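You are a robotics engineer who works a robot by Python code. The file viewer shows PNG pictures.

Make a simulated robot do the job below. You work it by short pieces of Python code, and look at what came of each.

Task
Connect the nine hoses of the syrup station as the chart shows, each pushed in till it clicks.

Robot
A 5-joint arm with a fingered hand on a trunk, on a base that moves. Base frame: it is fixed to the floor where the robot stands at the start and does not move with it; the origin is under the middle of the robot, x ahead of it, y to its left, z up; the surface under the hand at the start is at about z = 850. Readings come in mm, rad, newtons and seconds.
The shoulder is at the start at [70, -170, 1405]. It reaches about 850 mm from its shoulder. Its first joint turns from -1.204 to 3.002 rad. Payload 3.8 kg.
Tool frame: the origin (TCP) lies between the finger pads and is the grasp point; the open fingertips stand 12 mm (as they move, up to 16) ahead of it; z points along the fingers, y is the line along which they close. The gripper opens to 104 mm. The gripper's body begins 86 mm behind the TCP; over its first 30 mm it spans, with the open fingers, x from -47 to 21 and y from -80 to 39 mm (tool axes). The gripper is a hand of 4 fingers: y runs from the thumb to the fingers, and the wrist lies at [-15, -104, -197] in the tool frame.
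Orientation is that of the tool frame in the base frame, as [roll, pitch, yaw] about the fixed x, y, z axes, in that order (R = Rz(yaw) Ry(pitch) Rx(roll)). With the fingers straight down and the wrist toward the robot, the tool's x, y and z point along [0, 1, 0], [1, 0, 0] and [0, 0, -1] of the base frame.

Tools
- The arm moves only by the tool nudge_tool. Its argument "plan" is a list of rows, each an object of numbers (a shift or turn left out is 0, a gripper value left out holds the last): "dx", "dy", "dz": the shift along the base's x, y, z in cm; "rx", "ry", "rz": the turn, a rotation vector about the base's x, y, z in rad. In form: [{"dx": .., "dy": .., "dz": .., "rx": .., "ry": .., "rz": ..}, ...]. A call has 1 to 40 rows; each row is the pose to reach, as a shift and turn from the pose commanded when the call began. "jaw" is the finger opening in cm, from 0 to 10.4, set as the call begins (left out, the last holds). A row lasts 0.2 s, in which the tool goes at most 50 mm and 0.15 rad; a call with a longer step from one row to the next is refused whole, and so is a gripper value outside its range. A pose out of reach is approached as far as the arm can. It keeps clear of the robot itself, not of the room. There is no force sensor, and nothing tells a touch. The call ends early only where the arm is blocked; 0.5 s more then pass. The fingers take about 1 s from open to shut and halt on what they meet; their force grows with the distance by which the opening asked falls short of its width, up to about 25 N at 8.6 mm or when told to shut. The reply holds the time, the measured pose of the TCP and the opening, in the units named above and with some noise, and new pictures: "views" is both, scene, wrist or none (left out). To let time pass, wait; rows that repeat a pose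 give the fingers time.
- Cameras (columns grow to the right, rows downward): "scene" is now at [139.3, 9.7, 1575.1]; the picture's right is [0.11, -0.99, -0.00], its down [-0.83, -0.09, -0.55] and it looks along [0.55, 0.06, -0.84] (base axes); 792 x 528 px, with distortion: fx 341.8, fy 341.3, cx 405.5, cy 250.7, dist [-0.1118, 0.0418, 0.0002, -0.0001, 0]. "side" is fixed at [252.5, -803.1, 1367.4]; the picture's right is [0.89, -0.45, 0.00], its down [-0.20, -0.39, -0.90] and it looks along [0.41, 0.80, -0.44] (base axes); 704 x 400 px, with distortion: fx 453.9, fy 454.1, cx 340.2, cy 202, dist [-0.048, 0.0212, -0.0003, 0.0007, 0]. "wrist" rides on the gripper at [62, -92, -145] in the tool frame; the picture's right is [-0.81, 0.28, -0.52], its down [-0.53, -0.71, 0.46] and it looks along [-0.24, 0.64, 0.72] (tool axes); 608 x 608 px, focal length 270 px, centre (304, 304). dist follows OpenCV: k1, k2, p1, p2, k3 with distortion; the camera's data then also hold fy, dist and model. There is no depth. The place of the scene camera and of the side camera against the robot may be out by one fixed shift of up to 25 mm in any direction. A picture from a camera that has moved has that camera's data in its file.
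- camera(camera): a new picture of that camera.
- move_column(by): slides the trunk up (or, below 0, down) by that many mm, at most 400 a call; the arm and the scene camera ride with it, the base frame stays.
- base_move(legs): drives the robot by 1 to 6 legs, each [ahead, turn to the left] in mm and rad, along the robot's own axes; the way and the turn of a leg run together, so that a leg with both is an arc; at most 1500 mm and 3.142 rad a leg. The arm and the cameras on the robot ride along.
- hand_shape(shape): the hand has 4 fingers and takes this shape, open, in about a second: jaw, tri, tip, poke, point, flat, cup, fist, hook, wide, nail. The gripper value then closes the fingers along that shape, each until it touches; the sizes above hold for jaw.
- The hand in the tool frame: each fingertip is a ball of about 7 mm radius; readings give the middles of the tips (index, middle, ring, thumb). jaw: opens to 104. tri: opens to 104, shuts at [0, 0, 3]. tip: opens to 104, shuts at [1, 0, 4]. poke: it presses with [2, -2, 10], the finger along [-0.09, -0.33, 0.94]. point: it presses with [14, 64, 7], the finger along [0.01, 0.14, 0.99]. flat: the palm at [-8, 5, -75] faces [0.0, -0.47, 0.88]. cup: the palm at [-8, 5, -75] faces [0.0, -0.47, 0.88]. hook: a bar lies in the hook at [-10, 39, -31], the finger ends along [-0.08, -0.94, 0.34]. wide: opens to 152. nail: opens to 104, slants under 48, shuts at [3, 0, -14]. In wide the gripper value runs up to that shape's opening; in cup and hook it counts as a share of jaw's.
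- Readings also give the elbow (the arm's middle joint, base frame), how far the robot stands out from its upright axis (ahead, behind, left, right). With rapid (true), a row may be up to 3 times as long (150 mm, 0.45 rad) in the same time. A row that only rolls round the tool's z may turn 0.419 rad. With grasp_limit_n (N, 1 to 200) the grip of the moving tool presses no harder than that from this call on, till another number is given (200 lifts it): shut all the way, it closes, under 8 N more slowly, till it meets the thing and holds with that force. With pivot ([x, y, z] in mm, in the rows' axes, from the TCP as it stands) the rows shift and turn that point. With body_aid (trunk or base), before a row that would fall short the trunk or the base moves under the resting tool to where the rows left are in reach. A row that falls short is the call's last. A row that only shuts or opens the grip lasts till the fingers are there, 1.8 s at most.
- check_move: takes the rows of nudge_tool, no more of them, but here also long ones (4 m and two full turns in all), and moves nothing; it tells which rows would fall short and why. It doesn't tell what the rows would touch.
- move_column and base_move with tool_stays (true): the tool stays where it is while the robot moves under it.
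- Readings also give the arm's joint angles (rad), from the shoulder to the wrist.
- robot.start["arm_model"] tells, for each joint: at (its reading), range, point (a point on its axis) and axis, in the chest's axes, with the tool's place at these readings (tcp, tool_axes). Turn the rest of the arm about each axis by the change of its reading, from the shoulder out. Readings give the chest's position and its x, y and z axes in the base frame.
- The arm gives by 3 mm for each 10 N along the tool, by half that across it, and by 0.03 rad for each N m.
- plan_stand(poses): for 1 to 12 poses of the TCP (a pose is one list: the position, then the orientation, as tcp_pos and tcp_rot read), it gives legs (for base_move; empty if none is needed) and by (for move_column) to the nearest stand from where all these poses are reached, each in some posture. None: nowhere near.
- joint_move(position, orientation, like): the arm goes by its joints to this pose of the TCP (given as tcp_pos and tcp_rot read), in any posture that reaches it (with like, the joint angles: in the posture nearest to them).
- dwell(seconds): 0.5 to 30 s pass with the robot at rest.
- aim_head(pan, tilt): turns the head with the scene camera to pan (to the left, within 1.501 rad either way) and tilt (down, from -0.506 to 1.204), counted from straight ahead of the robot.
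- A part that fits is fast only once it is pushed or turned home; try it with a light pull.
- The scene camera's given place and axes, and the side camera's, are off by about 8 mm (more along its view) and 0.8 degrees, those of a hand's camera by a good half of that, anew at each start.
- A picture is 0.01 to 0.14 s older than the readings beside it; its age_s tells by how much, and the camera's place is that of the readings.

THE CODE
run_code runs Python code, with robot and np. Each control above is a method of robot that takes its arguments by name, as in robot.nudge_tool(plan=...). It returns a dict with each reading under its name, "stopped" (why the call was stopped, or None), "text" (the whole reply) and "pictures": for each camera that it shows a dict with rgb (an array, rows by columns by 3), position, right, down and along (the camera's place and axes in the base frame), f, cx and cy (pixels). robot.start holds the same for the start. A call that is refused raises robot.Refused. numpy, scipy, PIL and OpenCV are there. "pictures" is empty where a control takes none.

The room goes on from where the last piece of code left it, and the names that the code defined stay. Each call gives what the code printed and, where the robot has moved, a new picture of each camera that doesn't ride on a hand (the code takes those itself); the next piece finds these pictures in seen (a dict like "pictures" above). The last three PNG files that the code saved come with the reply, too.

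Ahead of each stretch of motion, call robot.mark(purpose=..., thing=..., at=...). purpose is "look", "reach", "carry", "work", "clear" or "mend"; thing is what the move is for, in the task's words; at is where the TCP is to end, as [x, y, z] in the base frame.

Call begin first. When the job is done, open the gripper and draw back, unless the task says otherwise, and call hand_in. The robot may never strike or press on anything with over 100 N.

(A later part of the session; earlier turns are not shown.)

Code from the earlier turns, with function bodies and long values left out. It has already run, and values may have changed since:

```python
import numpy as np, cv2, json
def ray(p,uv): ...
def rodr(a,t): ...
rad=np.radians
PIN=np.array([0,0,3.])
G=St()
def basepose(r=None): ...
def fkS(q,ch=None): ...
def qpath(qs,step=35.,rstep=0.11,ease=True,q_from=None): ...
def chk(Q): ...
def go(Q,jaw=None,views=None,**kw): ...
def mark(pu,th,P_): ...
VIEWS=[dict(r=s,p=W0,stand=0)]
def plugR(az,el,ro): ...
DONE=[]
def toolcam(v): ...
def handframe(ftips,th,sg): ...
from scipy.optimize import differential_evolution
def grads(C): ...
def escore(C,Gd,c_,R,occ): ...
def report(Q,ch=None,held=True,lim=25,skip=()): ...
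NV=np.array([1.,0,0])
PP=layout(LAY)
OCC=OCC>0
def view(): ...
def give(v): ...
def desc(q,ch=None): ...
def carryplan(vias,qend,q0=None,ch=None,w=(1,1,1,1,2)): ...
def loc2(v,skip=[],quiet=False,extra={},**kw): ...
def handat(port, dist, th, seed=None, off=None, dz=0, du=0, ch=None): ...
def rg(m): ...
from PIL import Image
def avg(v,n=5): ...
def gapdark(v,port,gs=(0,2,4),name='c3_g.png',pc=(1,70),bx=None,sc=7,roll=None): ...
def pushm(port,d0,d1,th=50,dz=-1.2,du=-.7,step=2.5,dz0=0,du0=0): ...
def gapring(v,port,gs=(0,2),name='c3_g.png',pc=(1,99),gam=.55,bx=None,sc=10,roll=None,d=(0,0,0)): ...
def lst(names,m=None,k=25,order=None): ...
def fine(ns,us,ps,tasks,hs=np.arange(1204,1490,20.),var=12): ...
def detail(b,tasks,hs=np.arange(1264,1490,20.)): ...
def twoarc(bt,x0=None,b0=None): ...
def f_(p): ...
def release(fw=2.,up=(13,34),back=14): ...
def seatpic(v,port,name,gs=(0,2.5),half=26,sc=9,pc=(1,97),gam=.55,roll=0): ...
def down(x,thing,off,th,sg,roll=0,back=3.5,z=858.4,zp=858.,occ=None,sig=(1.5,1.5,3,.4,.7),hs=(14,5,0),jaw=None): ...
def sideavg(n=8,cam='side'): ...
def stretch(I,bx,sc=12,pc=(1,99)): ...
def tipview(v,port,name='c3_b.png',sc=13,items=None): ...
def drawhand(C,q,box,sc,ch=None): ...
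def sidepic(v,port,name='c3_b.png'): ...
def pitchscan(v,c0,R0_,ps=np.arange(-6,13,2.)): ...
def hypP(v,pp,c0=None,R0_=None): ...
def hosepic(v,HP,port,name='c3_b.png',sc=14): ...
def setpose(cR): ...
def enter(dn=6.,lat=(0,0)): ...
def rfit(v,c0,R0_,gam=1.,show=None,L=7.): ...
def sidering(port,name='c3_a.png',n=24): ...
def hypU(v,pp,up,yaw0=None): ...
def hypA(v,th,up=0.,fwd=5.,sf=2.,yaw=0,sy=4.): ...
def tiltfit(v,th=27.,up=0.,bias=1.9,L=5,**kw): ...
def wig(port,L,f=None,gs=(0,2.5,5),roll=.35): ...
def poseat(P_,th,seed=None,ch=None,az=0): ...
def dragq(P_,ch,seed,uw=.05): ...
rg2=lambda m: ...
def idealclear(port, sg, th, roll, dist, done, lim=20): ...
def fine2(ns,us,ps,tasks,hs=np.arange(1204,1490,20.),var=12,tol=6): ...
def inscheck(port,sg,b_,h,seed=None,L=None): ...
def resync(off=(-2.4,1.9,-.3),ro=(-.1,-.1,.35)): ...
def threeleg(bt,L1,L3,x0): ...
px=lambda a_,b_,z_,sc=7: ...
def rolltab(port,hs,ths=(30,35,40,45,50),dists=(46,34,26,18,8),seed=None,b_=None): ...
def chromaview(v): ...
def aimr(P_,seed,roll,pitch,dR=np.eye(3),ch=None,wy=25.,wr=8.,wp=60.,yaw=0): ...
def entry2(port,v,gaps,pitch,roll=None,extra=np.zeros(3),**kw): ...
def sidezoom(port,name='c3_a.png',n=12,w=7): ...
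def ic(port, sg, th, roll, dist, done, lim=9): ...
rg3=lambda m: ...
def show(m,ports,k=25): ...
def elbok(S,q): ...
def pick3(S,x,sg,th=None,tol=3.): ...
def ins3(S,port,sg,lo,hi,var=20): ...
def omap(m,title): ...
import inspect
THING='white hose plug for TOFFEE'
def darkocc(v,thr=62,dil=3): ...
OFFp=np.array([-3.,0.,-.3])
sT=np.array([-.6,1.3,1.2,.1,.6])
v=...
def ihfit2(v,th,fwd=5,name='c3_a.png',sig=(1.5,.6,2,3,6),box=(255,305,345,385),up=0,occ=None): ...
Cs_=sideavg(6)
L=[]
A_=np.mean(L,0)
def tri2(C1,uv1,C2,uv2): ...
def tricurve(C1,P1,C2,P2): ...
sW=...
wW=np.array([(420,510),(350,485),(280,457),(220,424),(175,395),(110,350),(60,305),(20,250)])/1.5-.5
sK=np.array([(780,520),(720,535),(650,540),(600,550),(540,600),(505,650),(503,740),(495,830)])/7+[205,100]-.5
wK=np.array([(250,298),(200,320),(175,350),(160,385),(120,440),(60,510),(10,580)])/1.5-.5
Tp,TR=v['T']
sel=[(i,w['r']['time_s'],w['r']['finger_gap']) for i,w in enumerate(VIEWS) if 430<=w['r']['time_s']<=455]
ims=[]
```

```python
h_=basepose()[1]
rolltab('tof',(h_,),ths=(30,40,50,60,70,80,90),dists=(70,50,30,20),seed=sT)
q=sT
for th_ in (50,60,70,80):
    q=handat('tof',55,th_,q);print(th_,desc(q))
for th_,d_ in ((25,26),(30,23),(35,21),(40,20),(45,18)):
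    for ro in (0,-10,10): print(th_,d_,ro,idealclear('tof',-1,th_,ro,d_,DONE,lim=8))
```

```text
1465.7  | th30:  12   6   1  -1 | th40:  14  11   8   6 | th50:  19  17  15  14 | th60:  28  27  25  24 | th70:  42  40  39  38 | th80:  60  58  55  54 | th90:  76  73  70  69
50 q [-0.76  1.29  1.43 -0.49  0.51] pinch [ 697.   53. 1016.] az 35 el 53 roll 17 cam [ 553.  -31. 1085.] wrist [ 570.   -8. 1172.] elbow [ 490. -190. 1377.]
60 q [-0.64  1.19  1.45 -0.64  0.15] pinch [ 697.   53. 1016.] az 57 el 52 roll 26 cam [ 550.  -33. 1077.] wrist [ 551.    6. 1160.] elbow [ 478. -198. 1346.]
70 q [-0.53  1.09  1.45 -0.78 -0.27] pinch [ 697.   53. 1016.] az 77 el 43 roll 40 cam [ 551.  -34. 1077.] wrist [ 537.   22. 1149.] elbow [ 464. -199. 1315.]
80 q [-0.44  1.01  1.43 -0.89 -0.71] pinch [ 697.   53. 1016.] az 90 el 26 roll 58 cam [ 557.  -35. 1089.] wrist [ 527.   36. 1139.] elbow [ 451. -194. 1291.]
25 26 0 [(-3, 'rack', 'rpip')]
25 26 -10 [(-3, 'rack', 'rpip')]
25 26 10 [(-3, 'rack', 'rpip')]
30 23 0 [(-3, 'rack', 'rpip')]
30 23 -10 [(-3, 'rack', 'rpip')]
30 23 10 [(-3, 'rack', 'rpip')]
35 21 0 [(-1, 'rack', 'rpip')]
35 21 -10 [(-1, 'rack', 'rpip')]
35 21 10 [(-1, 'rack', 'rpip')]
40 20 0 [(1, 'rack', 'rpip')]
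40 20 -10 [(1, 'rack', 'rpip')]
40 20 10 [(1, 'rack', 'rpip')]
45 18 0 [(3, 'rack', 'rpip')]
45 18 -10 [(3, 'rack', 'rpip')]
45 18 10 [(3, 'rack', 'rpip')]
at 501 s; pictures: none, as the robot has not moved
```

```python
qE=handat('tof',50,50,sT,dz=-16);print(desc(qE))
vs=carryplan([[655,0,1010],[674,38,1004]],qE)
Q=qpath(vs+[qE],step=24,rstep=.10);report(Q,held=True,lim=30);print(len(Q));s_=chk(Q);print(s_)
if 'every row' in s_:
    mark('carry',THING,fkS(Q[-1])[0]);r=go(Q,jaw=0,grasp_limit_n=16,views='wrist');v=avg(loc2(view()),2);print(r['fingertips'])
    Image.fromarray(v['C']['rgb']).resize((912,912)).save('c3_b.png');cR=ihfit2(v,-5,fwd=3,sig=(1.5,.6,2,3,8))
    Cs_=sideavg(4);Image.fromarray(stretch(Cs_['avg'],(225,90,355,220),7,(0,100))).save('c3_c.png')
```

```text
q [-0.65  1.18  1.36 -0.44  0.38] pinch [ 702.   53. 1000.] az 33 el 54 roll 15 cam [ 558.  -33. 1067.] wrist [ 575.  -12. 1155.] elbow [ 477. -200. 1346.]
q [-0.54  1.05  1.58 -1.27  0.82] pinch [ 655.    0. 1010.] az -24 el 59 roll 5 cam [ 485.   36. 1058.] wrist [ 500.   29. 1148.] elbow [ 457. -205. 1306.]
q [-0.61  1.13  1.51 -0.86  0.61] pinch [ 674.   38. 1004.] az 7 el 56 roll 11 cam [ 508.    5. 1064.] wrist [ 529.   12. 1153.] elbow [ 470. -204. 1331.]
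clear  | margin 0.36
16
every row is in reach
t 504.6 stop None pinch [698.1  53.  999.9] err [-3.5 -0.   0.3] [ 0.07  0.17 -0.09] gap 5.9 dq [-0.003  0.001  0.013 -0.011  0.008] base [  -6.2 -178.4] 85.6 1465.7
marks p4b p4m maxres 0.13 d [ 0.4 -0.8  0.  -0.2 -0.1 -0.2] pinch [698.1  53.5 999.5] off [-3.5  0.5 -0.1]
[[4.3, 8.7, -13.5], [-8.5, -1.5, -59.2], [-25.3, -3.9, -65.2], [1.7, -12.4, -15.3]]
fit [ 0.3 -0.2  0.2 -5.8  6.4  0.2] 153
at 505 s; pictures: scene, side, c3_b.png, c3_a.png, c3_c.png
```

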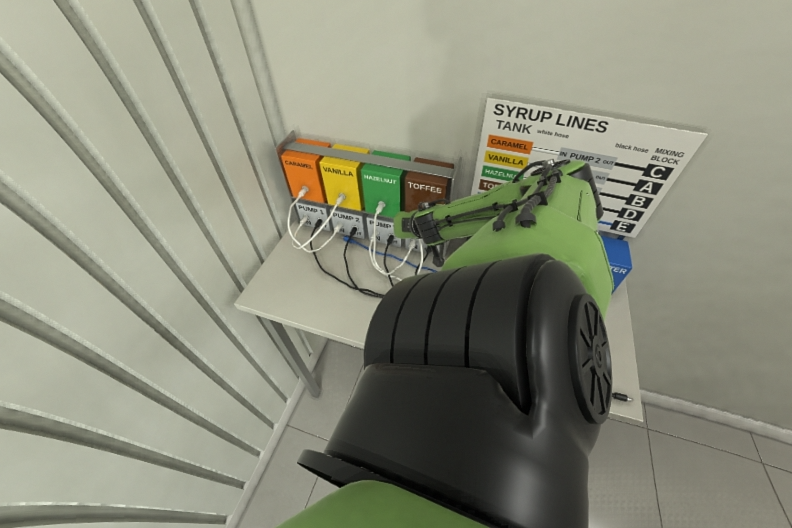

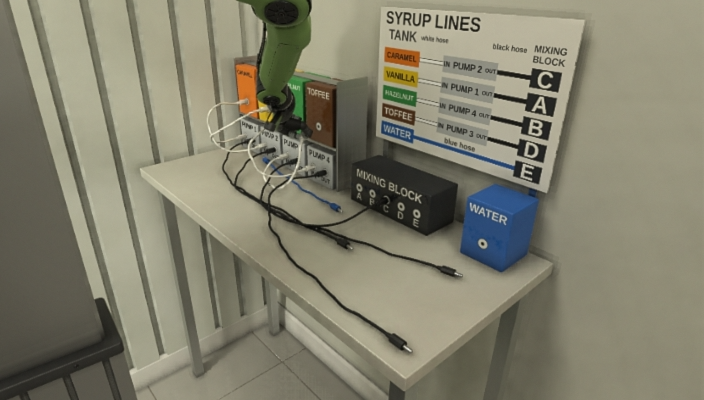

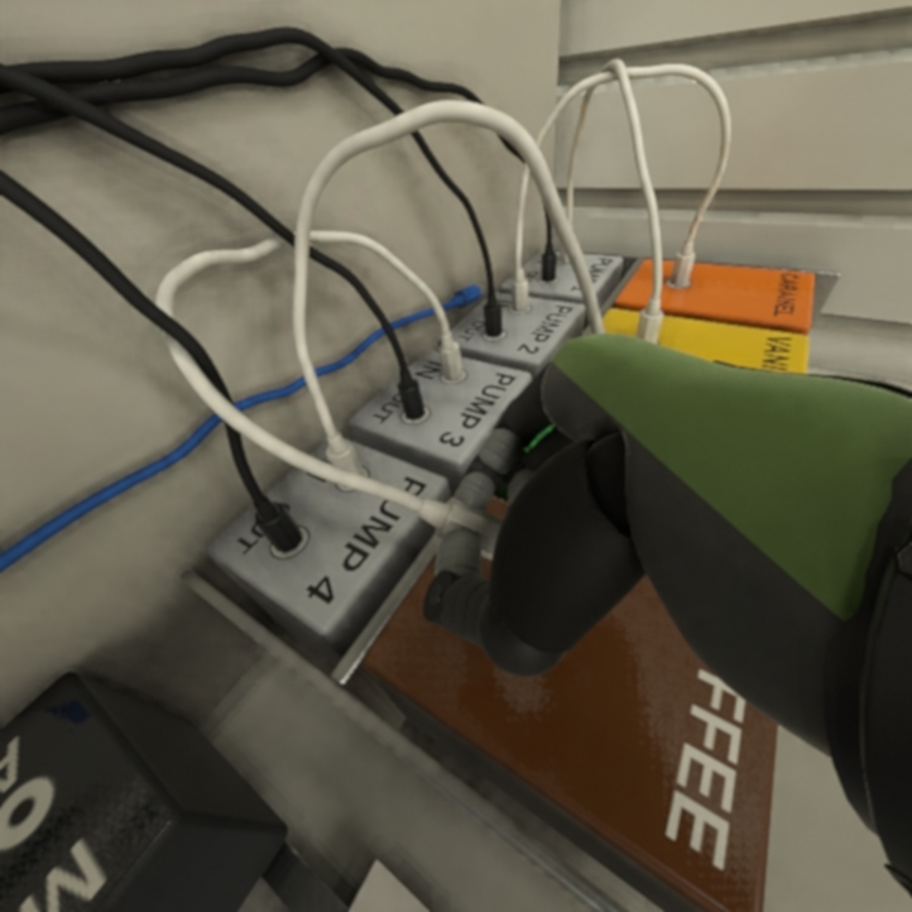

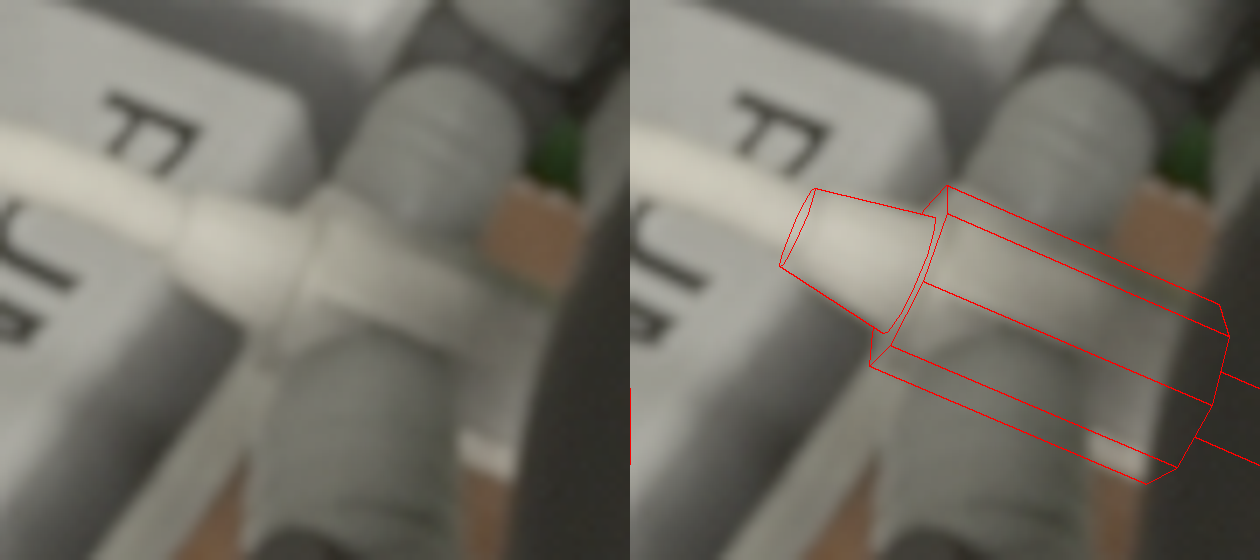

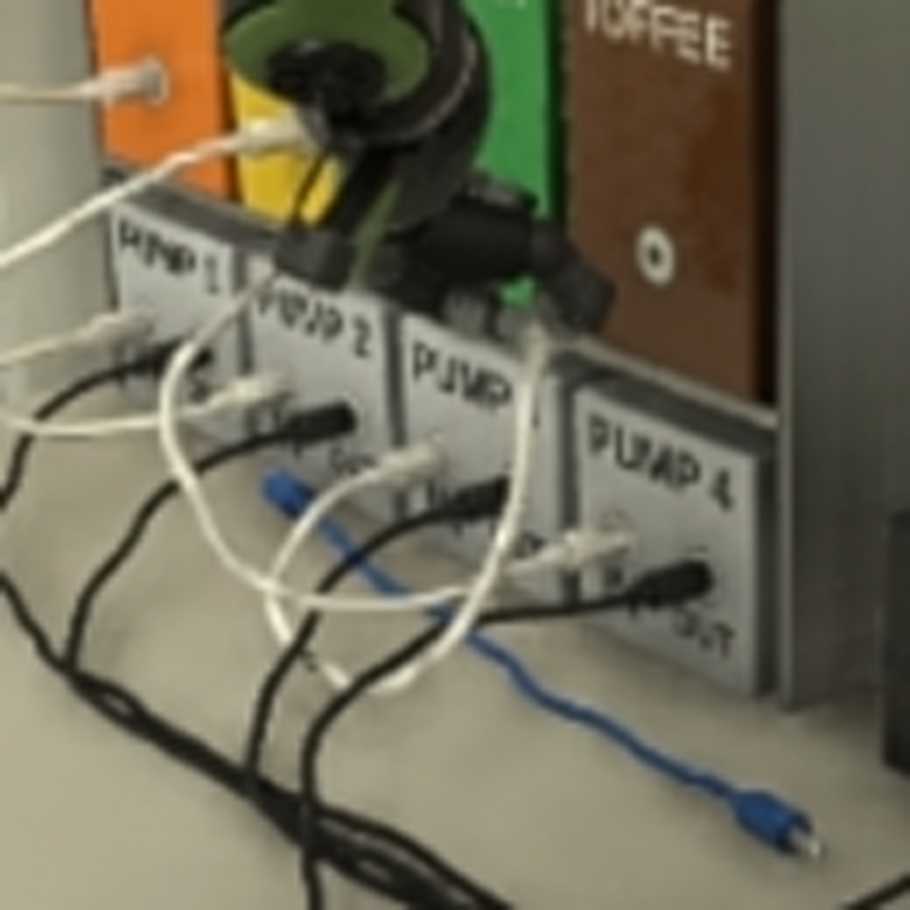

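```python
def tipat(port,tp_,th_,seed=None,off=None):
    # pose with the (really held) nipple tip at port+tp_, hand tilt th_
    off=OFFp if off is None else off;d=np.array([-20.,0,-22]);q=G.q if seed is None else seed
    for i in range(5):
        q=handat(port,-d[0],th_,q,off=off,du=d[1],dz=d[2]);p_,R=fkS(q);d+=PP[port]+tp_-off-(p_+R@G.tip)
    return q
fits=[]
for w in (VIEWS[-2],VIEWS[-1]):
    for sy in (1.5,4):
        cR=ihfit2(w,-11,fwd=3,sig=(1.5,.6,2,sy,6),name=None);fits.append(cR);print(w['r']['time_s'],(cR[0]+28*cR[1][:,0]).round(1),cR[1][:,0].round(3))
setpose(fits[2]);OFFp=np.array([-3.4,.4,-.1])
for th_ in (36,40,44):
    q=tipat('tof',np.array([.5,0,.5]),th_);print(desc(q));report([q],lim=8)
```

```text
fit [-1.2  0.2  0.3  0.8 -5.1  0.3] 169
500.9 [-26.3   2.  -17.3] [-0.99  0.13 -0.1 ]
fit [-0.2 -0.2  0.7 -2.5  0.1  0.2] 168
500.9 [-27.    0.2 -20.7] [-0.98  0.08 -0.19]
fit [-0.  -0.1  0.1 -3.6 -2.2  0.2] 146
504.6 [-27.6   0.2 -19.1] [-0.99  0.07 -0.15]
fit [ 0.3 -0.2  0.2 -6.1  0.7  0.2] 155
504.6 [-27.6  -1.1 -20.9] [-0.98  0.03 -0.2 ]
q [-0.59  1.16  1.06  0.03  0.64] pinch [731.  51. 994.] az 5 el 44 roll 0 cam [ 599.  -46. 1069.] wrist [ 637.  -51. 1152.] elbow [ 474. -196. 1336.]
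clear rack/ntip:-5@0 rack/rpip:-3@0 rack/rdip:-1@0 | margin 0.57
q [-0.58  1.15  1.09 -0.06  0.56] pinch [732.  50. 993.] az 9 el 47 roll 3 cam [ 596.  -45. 1064.] wrist [ 629.  -44. 1150.] elbow [ 473. -197. 1334.]
clear rack/ntip:-5@0 rack/rpip:-2@0 rack/rdip:0@0 rack/plug:7@0 | margin 0.57
q [-0.57  1.14  1.12 -0.14  0.47] pinch [734.  48. 992.] az 15 el 50 roll 6 cam [ 594.  -44. 1059.] wrist [ 621.  -37. 1147.] elbow [ 472. -197. 1331.]
clear rack/ntip:-5@0 rack/rpip:-1@0 rack/rdip:1@0 rack/plug:6@0 rack/ttip:7@0 rack/tip2:8@0 | margin 0.58
at 505 s; pictures: none, as the robot has not moved
```

```python
setpose((fits[2][0]*.5+fits[3][0]*.5,fits[2][1]));G.tip=np.array([-27.4,0,-19.8]);G.ax=(G.tip-G.c)/np.linalg.norm(G.tip-G.c)
qE=tipat('tof',np.array([-7.5,0,-.5]),35);print(desc(qE))
Q=qpath([qE],step=12,rstep=.08);report(Q,lim=8);s_=chk(Q);print(len(Q),s_)
if 'every row' in s_:
    mark('carry',THING,fkS(Q[-1])[0]);r=go(Q,views='wrist');v=avg(loc2(view()),3);print(r['fingertips'])
    Image.fromarray(v['C']['rgb']).resize((912,912)).save('c3_b.png');cR=ihfit2(v,-11,fwd=3,sig=(1.5,.6,2,2.5,6))
    Tp,TR=v['T'];print('tip tool',(cR[0]+28*cR[1][:,0]).round(1),'tip-port',(Tp+TR@(cR[0]+28*cR[1][:,0])-PP['tof']).round(1),TR@cR[1][:,0])
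    Cs_=sidezoom('tof','c3_c.png',w=9)
```

```text
q [-0.62  1.17  1.1   0.    0.67] pinch [723.  52. 993.] az 5 el 44 roll 0 cam [ 592.  -45. 1071.] wrist [ 632.  -49. 1154.] elbow [ 476. -198. 1341.]
clear rack/ntip:3@6 rack/rpip:4@6 rack/rdip:6@6 | margin 0.5
7 every row is in reach
t 506.4 stop None pinch [719.6  51.1 992.1] err [-3.4 -0.5 -0.9] [-0.17  0.34 -0.14] gap 5.9 dq [-0.007  0.001  0.016 -0.014  0.007] base [  -6.2 -178.4] 85.6 1465.7
marks p2b p3a p3b p4b p4m maxres 0.15 d [ 0.8 -0.2 -0.4 -0.2 -0.1 -1.4] pinch [719.9  52.3 991.4] off [-2.9  0.8 -1.4]
[[4.3, 8.7, -13.5], [-8.5, -1.5, -59.2], [-25.3, -3.9, -65.2], [1.7, -12.4, -15.3]]
fit [ 1.  -0.3  0.6  0.2 -7.8  0.2] 117
tip tool [-28.7   2.1 -16.5] tip-port [-3.9  2.4 -3.9] [0.79 0.13 0.6 ]
at 506 s; pictures: scene, side, c3_b.png, c3_a.png, c3_c.png
```

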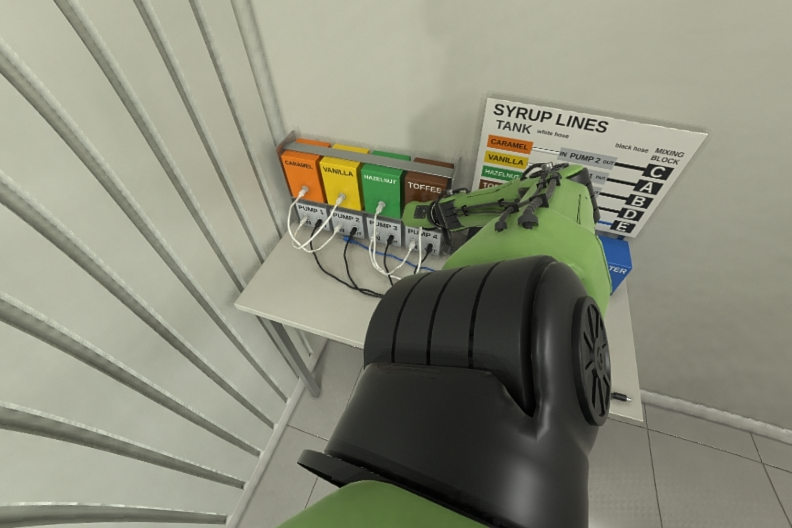

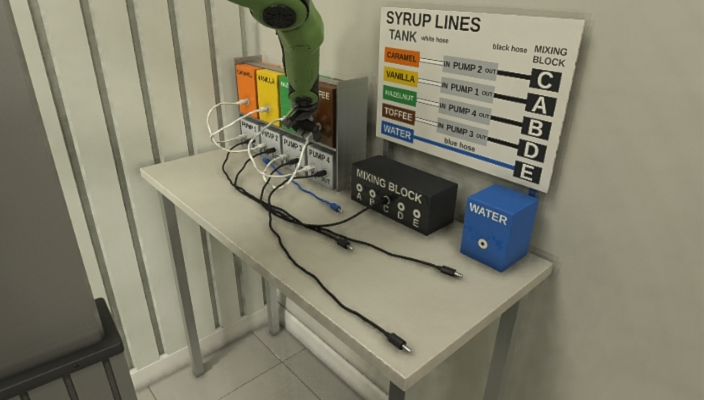

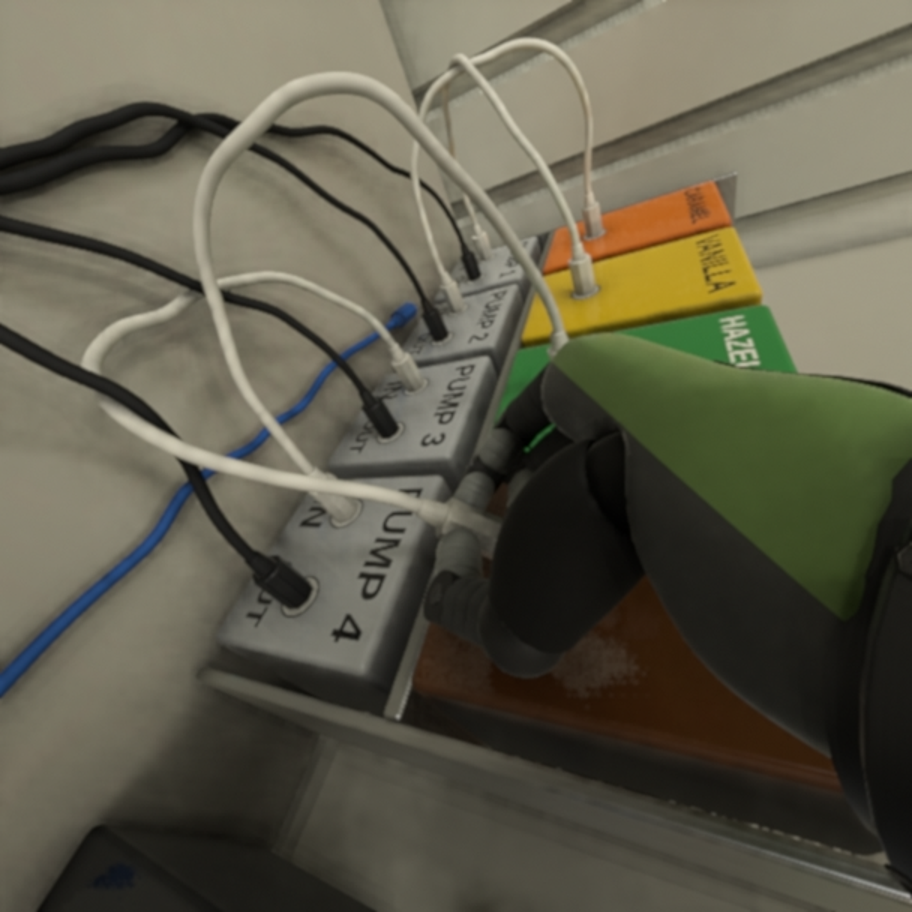

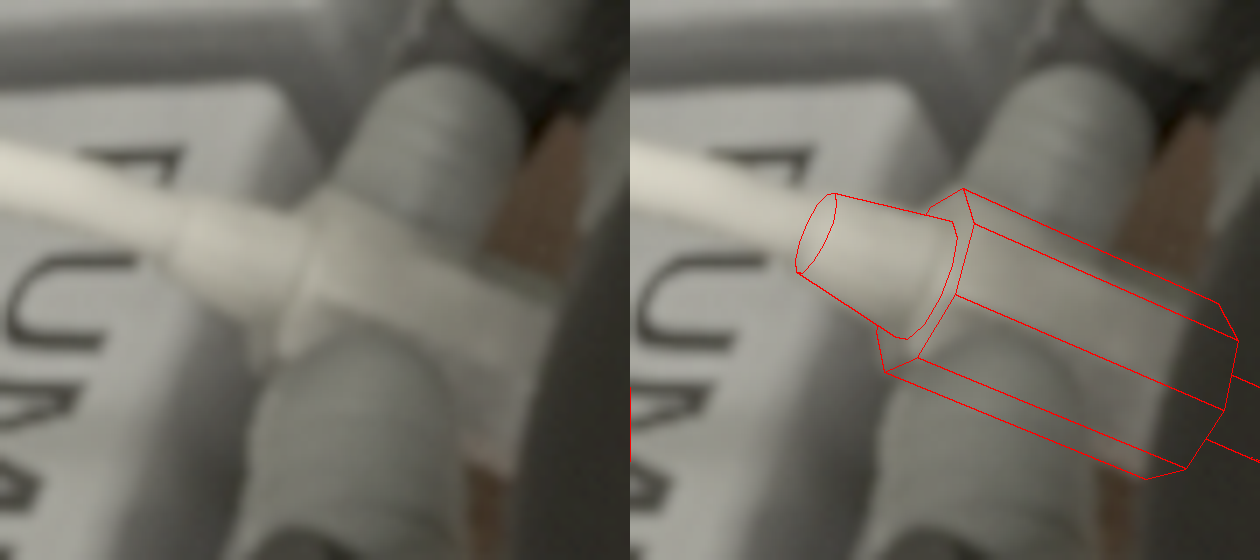

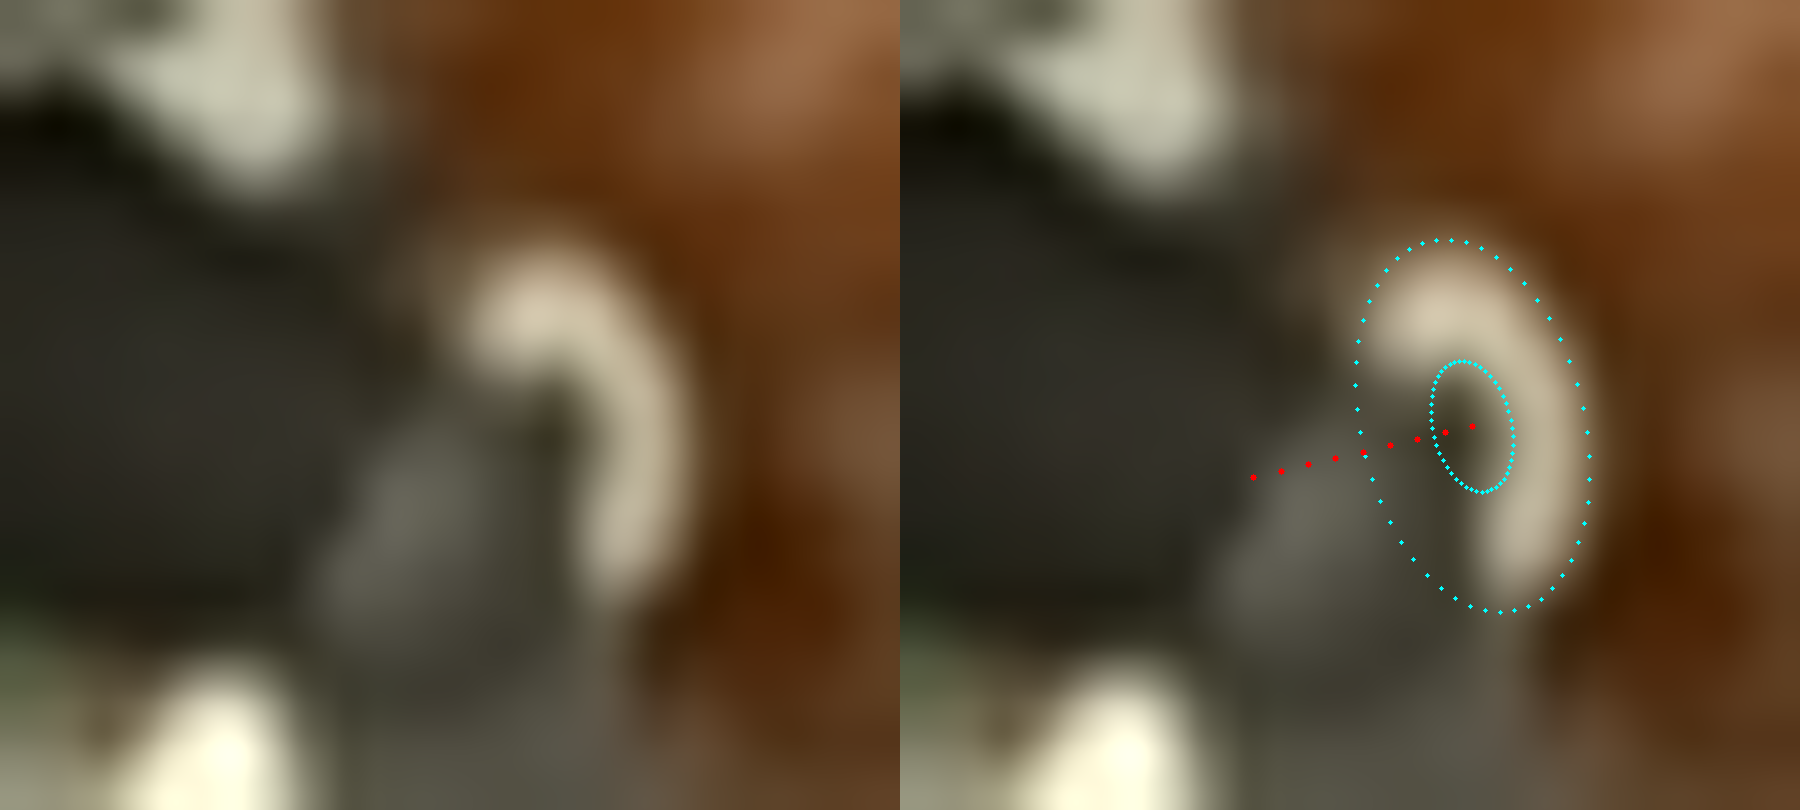

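```python
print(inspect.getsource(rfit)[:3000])
v=avg(v,10)
Image.fromarray(np.hstack([stretch(w.get('avg'),(275,320,335,378),11,(2,99.5)) for w in (VIEWS[-3],VIEWS[-2],v)])).save('c3_a.png')
```

```text
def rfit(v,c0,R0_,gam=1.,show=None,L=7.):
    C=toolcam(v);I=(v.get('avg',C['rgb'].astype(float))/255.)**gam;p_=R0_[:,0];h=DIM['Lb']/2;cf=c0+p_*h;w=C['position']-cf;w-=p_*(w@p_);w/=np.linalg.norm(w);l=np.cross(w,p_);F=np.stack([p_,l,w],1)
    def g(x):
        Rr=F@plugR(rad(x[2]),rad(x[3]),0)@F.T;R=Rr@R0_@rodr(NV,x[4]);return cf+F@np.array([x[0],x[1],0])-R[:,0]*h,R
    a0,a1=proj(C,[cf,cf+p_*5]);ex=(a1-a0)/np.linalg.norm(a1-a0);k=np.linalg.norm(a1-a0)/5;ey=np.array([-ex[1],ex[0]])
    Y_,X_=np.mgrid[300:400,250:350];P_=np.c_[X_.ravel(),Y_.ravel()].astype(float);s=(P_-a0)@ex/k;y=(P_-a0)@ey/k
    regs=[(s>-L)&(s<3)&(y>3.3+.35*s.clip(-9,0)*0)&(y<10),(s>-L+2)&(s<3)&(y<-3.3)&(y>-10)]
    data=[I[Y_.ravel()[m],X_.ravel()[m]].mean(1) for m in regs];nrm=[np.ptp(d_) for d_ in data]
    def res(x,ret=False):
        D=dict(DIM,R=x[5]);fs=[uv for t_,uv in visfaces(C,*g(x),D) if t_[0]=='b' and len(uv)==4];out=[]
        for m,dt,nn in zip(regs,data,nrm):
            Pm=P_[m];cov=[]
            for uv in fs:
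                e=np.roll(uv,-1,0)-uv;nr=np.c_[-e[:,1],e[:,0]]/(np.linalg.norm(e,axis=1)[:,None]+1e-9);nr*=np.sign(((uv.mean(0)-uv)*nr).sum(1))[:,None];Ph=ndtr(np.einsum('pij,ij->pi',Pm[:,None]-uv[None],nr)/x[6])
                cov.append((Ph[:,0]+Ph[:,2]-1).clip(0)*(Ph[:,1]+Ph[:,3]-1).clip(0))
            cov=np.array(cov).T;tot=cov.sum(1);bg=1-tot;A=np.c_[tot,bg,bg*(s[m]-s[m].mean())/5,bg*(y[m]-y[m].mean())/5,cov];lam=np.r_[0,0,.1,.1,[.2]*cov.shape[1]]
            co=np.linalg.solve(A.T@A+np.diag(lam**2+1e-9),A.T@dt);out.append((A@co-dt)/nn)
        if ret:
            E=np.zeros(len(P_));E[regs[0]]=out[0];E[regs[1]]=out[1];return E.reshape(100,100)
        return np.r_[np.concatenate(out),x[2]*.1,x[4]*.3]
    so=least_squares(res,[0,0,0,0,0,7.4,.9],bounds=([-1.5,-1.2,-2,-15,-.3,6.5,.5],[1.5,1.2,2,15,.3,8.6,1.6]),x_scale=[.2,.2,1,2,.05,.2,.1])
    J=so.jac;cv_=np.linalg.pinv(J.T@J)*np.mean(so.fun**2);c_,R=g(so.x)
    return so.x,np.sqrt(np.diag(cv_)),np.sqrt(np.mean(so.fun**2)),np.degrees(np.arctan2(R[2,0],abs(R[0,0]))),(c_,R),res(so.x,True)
at 506 s; pictures: c3_a.png
```

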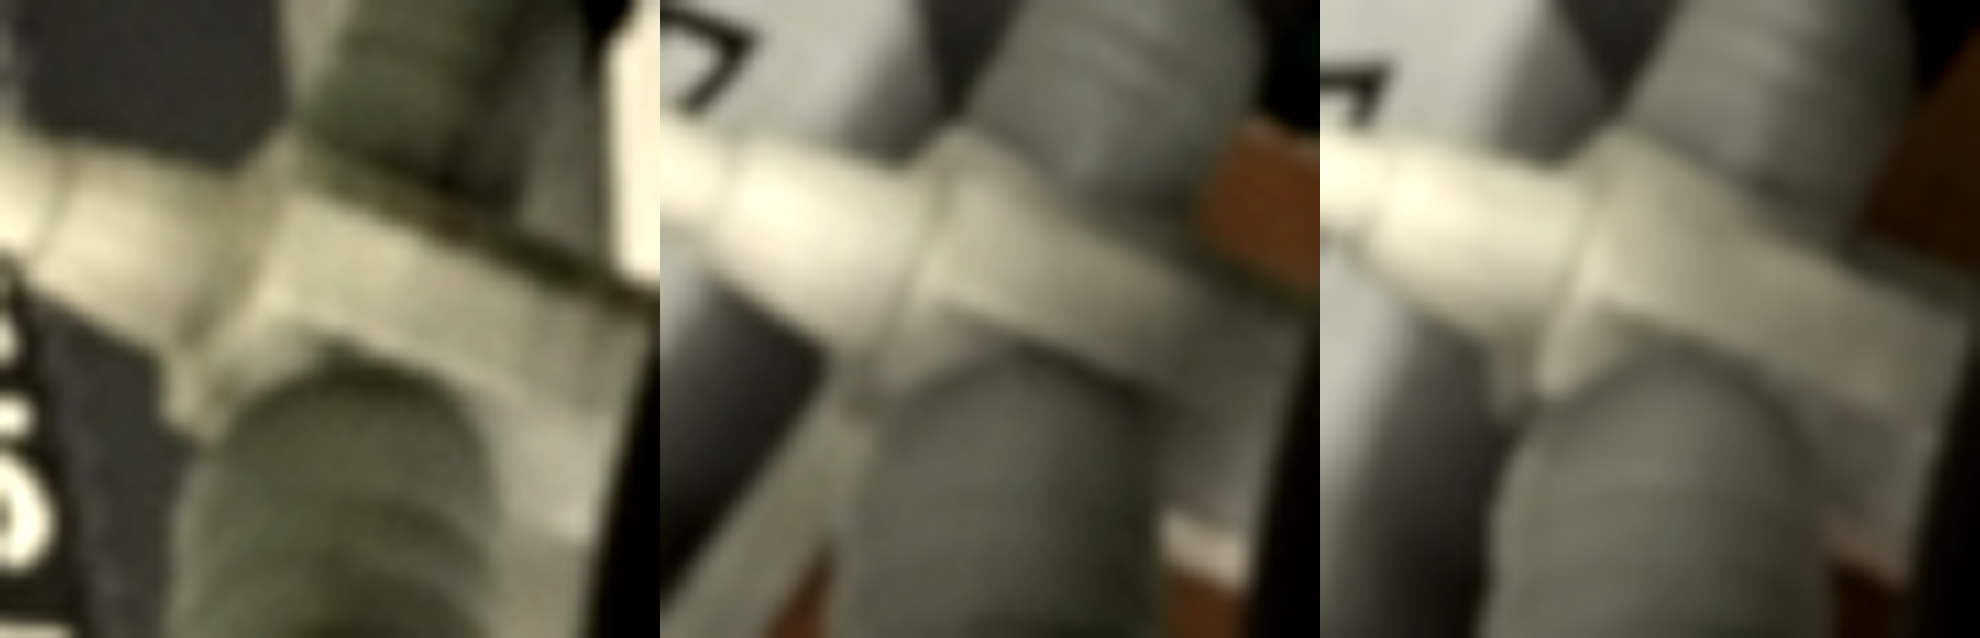

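```python
ft=np.array(G.r['fingertips']);m_=(ft[0]+ft[3])/2
for ws in ([VIEWS[-3]],[VIEWS[-2],v]):
    Cs2=[toolcam(w) for w in ws];Gs=[grads(c) for c in Cs2]
    for th_ in (-16,-13,-10,-7,-4,-1):
        m_,F=handframe(ft,rad(th_),-1)
        def g(x):
            R=F@plugR(rad(x[3]),0,0);return m_+R@np.array([3+x[0],x[1],x[2]]),R@rodr(NV,x[4])
        f=lambda x:-np.mean([escore(c,g_,*g(x),OCC) for c,g_ in zip(Cs2,Gs)])+(x[1]/.6)**2
        so=differential_evolution(f,[(-3,3),(-1.5,1.5),(-3,3),(-14,8),(0,.5)],popsize=8,maxiter=50,tol=.003,seed=1,polish=False);c_,R=g(so.x)
        Tp,TR=v['T'];print(len(ws),th_,so.x.round(1),round(-so.fun,1),'tip',(c_+28*R[:,0]).round(1),'world',(Tp+TR@(c_+28*R[:,0])-PP['tof']).round(1))
print(v['C']['position']-PP['tof'])
```

```text
1 -16 [-0.8 -0.6  0.6 -7.3  0.3] 163.8 tip [-25.9  -2.  -23.3] world [-10.2  -1.6   0.1]
1 -13 [-0.2 -0.1 -0.1 -4.3  0.3] 167.4 tip [-27.   -0.  -21.1] world [-8.   0.3 -1.1]
1 -10 [-0.4 -0.6  0.6 -2.6  0.3] 167.2 tip [-27.    0.4 -20.1] world [-7.4  0.7 -1.9]
1 -7 [-1.1  0.2 -0.4 -0.1  0.3] 169.6 tip [-26.4   2.2 -17.3] world [-6.2  2.5 -4.6]
1 -4 [-1.2 -0.3  0.4  1.9  0.3] 171.4 tip [-26.4   2.6 -16.5] world [-5.8  2.9 -5.3]
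1 -1 [-1.5 -0.4  0.5  4.1  0.3] 168.0 tip [-26.    3.5 -15. ] world [-5.3  3.7 -6.7]
2 -16 [ 0.8 -0.4  0.8 -8.7  0.2] 135.7 tip [-27.3  -2.6 -24. ] world [-9.4 -2.2  1.4]
2 -13 [ 0.1  0.1 -0.  -7.1  0.3] 138.2 tip [-27.3  -1.3 -21.4] world [-7.9 -1.  -0.7]
2 -10 [ 0.3 -0.1  0.3 -4.7  0.2] 137.7 tip [-27.7  -0.2 -20. ] world [-6.7  0.1 -1.6]
2 -7 [ 0.5 -0.1  0.3 -2.7  0.2] 136.0 tip [-28.1   0.7 -18.3] world [-5.5  1.1 -2.8]
2 -4 [ 0.1 -0.3  0.4 -0.9  0.2] 131.3 tip [-27.8   1.4 -16.7] world [-4.8  1.6 -4.3]
2 -1 [ 0.6 -0.5  0.6  1.4  0.2] 130.4 tip [-28.3   2.4 -15.2] world [-3.5  2.7 -5.2]
[-146.76  -82.53   46.74]
at 506 s; pictures: none, as the robot has not moved
```

```python
m_,F=handframe(ft,rad(-9),-1);Rr=F@plugR(rad(-4),0,0);setpose((m_+Rr@np.array([3.3,-.1,.3]),Rr@rodr(NV,.2)));print(G.tip)
OFFp=np.array([-3.0,.7,-1.2]);pf,Rf=fkS(G.q);Tp,TR=v['T'];OFFp=(Tp+TR@G.tip)-(pf+Rf@G.tip);print(OFFp)
Q=[];q=G.q
for tp_ in ([-2.8,0,-1.5],[0,0,-1],[1.2,0,0],[1.8,0,2.2],[2.0,0,4.5]):
    q=tipat('tof',np.array(tp_,float),35.5,q);Q.append(q);print(desc(q))
Q=np.array(Q);s_=chk(Q);print(s_)
if 'every row' in s_:
    mark('work',THING,fkS(Q[-1])[0]);r=go(Q,jaw=0,grasp_limit_n=12,views='wrist');v=avg(loc2(view()),4);print(r['fingertips'],give(v)[0].round(1).tolist())
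    cR=ihfit2(v,-6,fwd=3,sig=(1.5,.6,2,1.5,6));Tp,TR=v['T'];print('tip tool',(cR[0]+28*cR[1][:,0]).round(1),'tip-port',(Tp+TR@(cR[0]+28*cR[1][:,0])-PP['tof']).round(1),TR@cR[1][:,0])
    Image.fromarray(np.hstack([stretch(w.get('avg'),(265,310,345,388),9,(2,99.5)) for w in (VIEWS[-2],v)])).save('c3_b.png')
    Cs_=sidezoom('tof','c3_c.png',w=9)
```

```text
[-27.83   0.07 -19.46]
[-2.81  0.73 -1.56]
q [-0.6   1.16  1.08  0.02  0.66] pinch [727.  51. 993.] az 4 el 44 roll 0 cam [ 595.  -46. 1070.] wrist [ 634.  -50. 1153.] elbow [ 475. -197. 1339.]
q [-0.59  1.16  1.06  0.03  0.65] pinch [729.  51. 994.] az 4 el 44 roll 0 cam [ 598.  -47. 1069.] wrist [ 637.  -51. 1152.] elbow [ 474. -196. 1337.]
q [-0.59  1.16  1.06  0.04  0.66] pinch [731.  51. 995.] az 4 el 44 roll 0 cam [ 599.  -47. 1070.] wrist [ 638.  -51. 1153.] elbow [ 475. -196. 1337.]
q [-0.6   1.17  1.06  0.03  0.67] pinch [731.  51. 997.] az 4 el 44 roll 0 cam [ 600.  -46. 1073.] wrist [ 639.  -51. 1156.] elbow [ 476. -196. 1340.]
q [-0.61  1.18  1.07  0.02  0.68] pinch [731.  51. 999.] az 4 el 44 roll 0 cam [ 600.  -46. 1076.] wrist [ 639.  -50. 1159.] elbow [ 478. -195. 1344.]
every row is in reach
t 507.9 stop None pinch [726.4  51.5 996.9] err [-5.1  0.4 -2.2] [ 0.03  0.03 -0.08] gap 5.1 dq [ 0.012 -0.018  0.009 -0.015 -0.019] base [  -6.2 -178.4] 85.6 1465.7
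marks p2b p3a p3b p4b p4m maxres 0.12 d [ 0.4  0.2 -0.5 -0.6 -0.1 -0.8] pinch [727.1  52.3 996.5] off [-4.3  1.2 -2.6]
[[3.8, 8.9, -12.7], [-8.5, -1.5, -59.2], [-25.3, -3.9, -65.2], [2.8, -12.0, -15.8]] [[-5.1, 0.4, -2.2], [-4.9, 1.0, -5.5], [-4.4, 1.6, -2.1]]
fit [-0.6 -0.1  0.  -0.6  0.   0.3] 164
tip tool [-26.9  -0.1 -17.2] tip-port [1.  0.2 1.1] [0.75 0.05 0.66]
at 508 s; pictures: scene, side, c3_a.png, c3_b.png, c3_c.png
```

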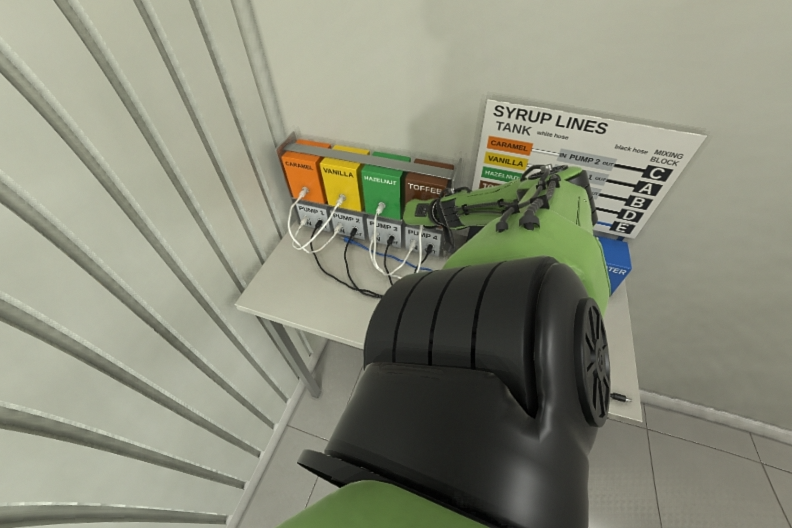

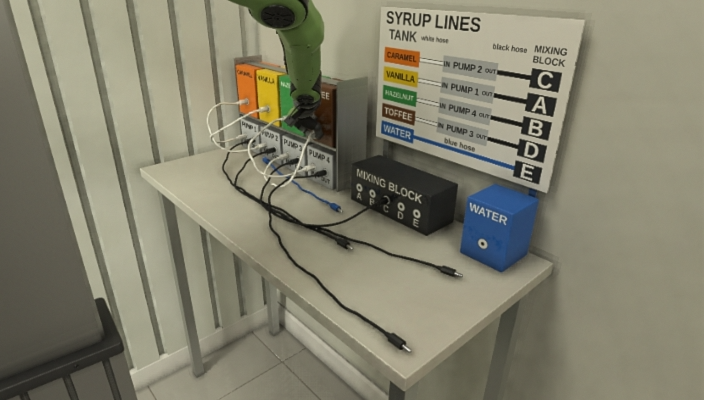

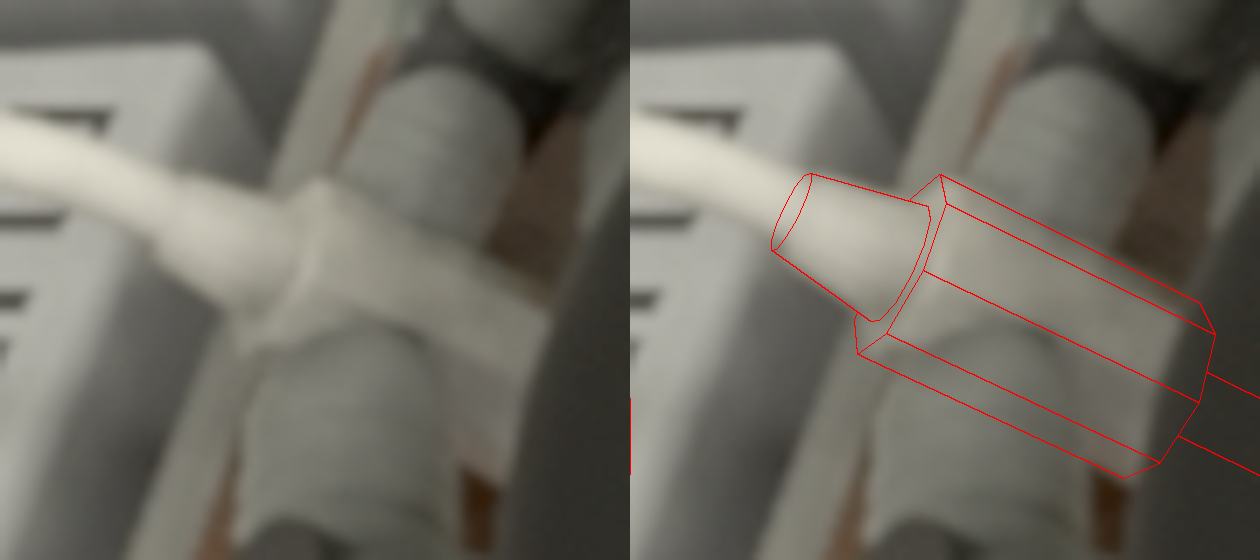

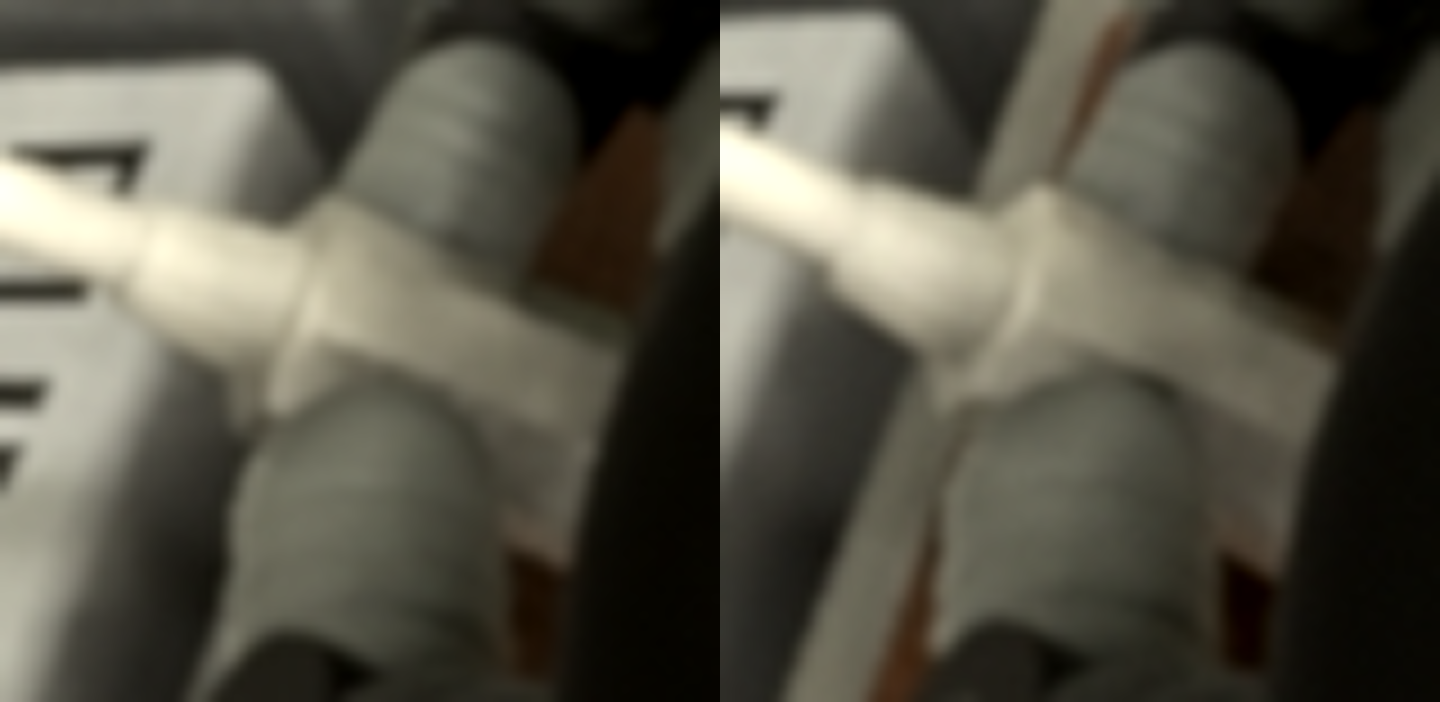

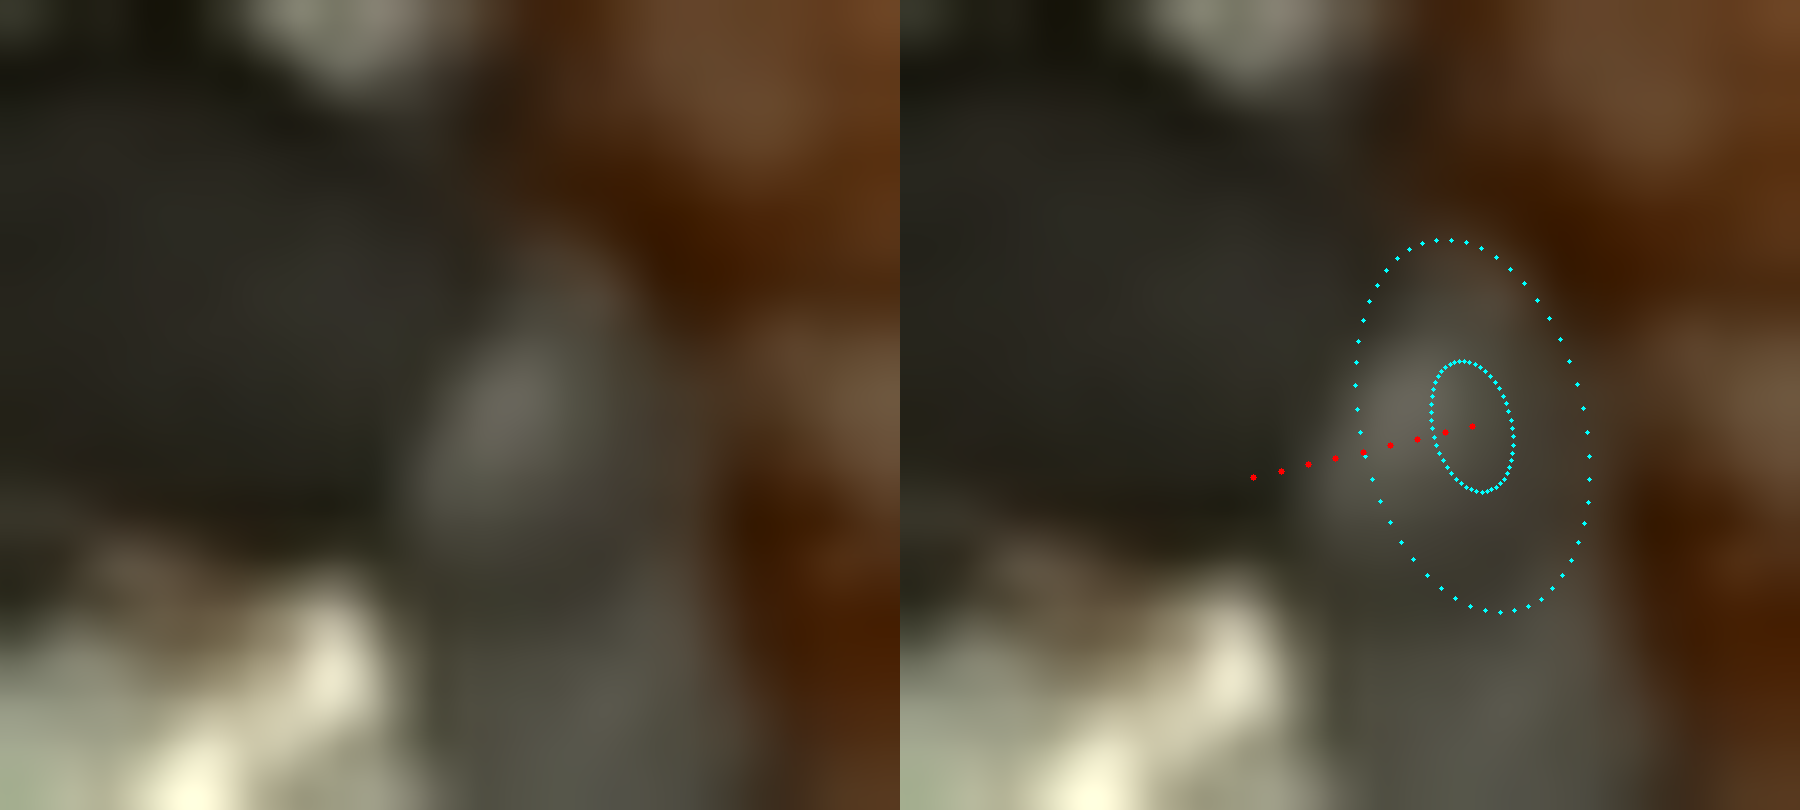

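```python
OFFp=np.array([-2.9,.7,-1.4]);Q=[];q=G.q
for dist,dz,th_ in ((22.3,-14.6,35.5),(23.8,-11.4,36),(24.7,-8.0,36.5)):
    q=handat('tof',dist,th_,q,dz=dz,du=-.3);Q.append(q);print(desc(q))
Q=np.array(Q);print(desc(G.q));s_=chk(Q);print(s_)
def look_ih(th0,fwd=2.5,sig=(1.5,.6,2,1.5,6),port='tof'):
    global v,cR
    v=avg(loc2(view()),4);print(G.r['fingertips'][0],G.r['fingertips'][3],give(v)[0].round(1).tolist())
    cR=ihfit2(v,th0,fwd=fwd,sig=sig);Tp,TR=v['T'];a_=TR@cR[1][:,0];print('tip-port',(Tp+TR@(cR[0]+28*cR[1][:,0])-PP[port]).round(1),'yaw,el',np.degrees(np.arcsin(a_[1:])).round(1))
if 'every row' in s_:
    mark('work',THING,fkS(Q[-1])[0]);r=go(Q,views='wrist');look_ih(14)
```

```text
q [-0.64  1.2   1.1  -0.    0.7 ] pinch [ 729.   52. 1002.] az 5 el 44 roll 1 cam [ 598.  -44. 1080.] wrist [ 637.  -47. 1163.] elbow [ 480. -195. 1351.]
q [-0.67  1.23  1.13 -0.03  0.72] pinch [ 728.   52. 1005.] az 7 el 44 roll 2 cam [ 596.  -42. 1084.] wrist [ 634.  -43. 1168.] elbow [ 483. -193. 1358.]
q [-0.69  1.25  1.16 -0.06  0.74] pinch [ 727.   52. 1009.] az 8 el 44 roll 3 cam [ 594.  -41. 1089.] wrist [ 632.  -40. 1172.] elbow [ 486. -192. 1365.]
q [-0.61  1.18  1.07  0.02  0.68] pinch [731.  51. 999.] az 4 el 44 roll 0 cam [ 600.  -46. 1076.] wrist [ 639.  -50. 1159.] elbow [ 478. -195. 1344.]
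every row is in reach
t 508.9 stop None pinch [ 721.6   51.2 1005.5] err [-5.3 -0.8 -3.3] [-0.02  0.5  -0.25] gap 5.4 dq [-0.001 -0.006  0.014 -0.013  0.004] base [  -6.2 -178.4] 85.6 1465.7
marks p2b p3a p3b p4b p4m maxres 0.12 d [ 1.3 -0.2  0.2 -0.1 -0.3 -1.1] pinch [ 722.6   52.  1005. ] off [-4.2  0.  -3.7]
[5.3, 9.3, -12.8] [3.5, -12.2, -16.3] [[-5.2, -0.7, -3.2], [-4.9, -0.0, -3.3], [-5.6, 1.2, -4.4]]
fit [-2.3  0.3  0.5 -0.5  3.6  0.1] 121
tip-port [-2.1  0.8  1.4] yaw,el [ 3.4 25. ]
at 509 s; pictures: scene, side, c3_a.png
```

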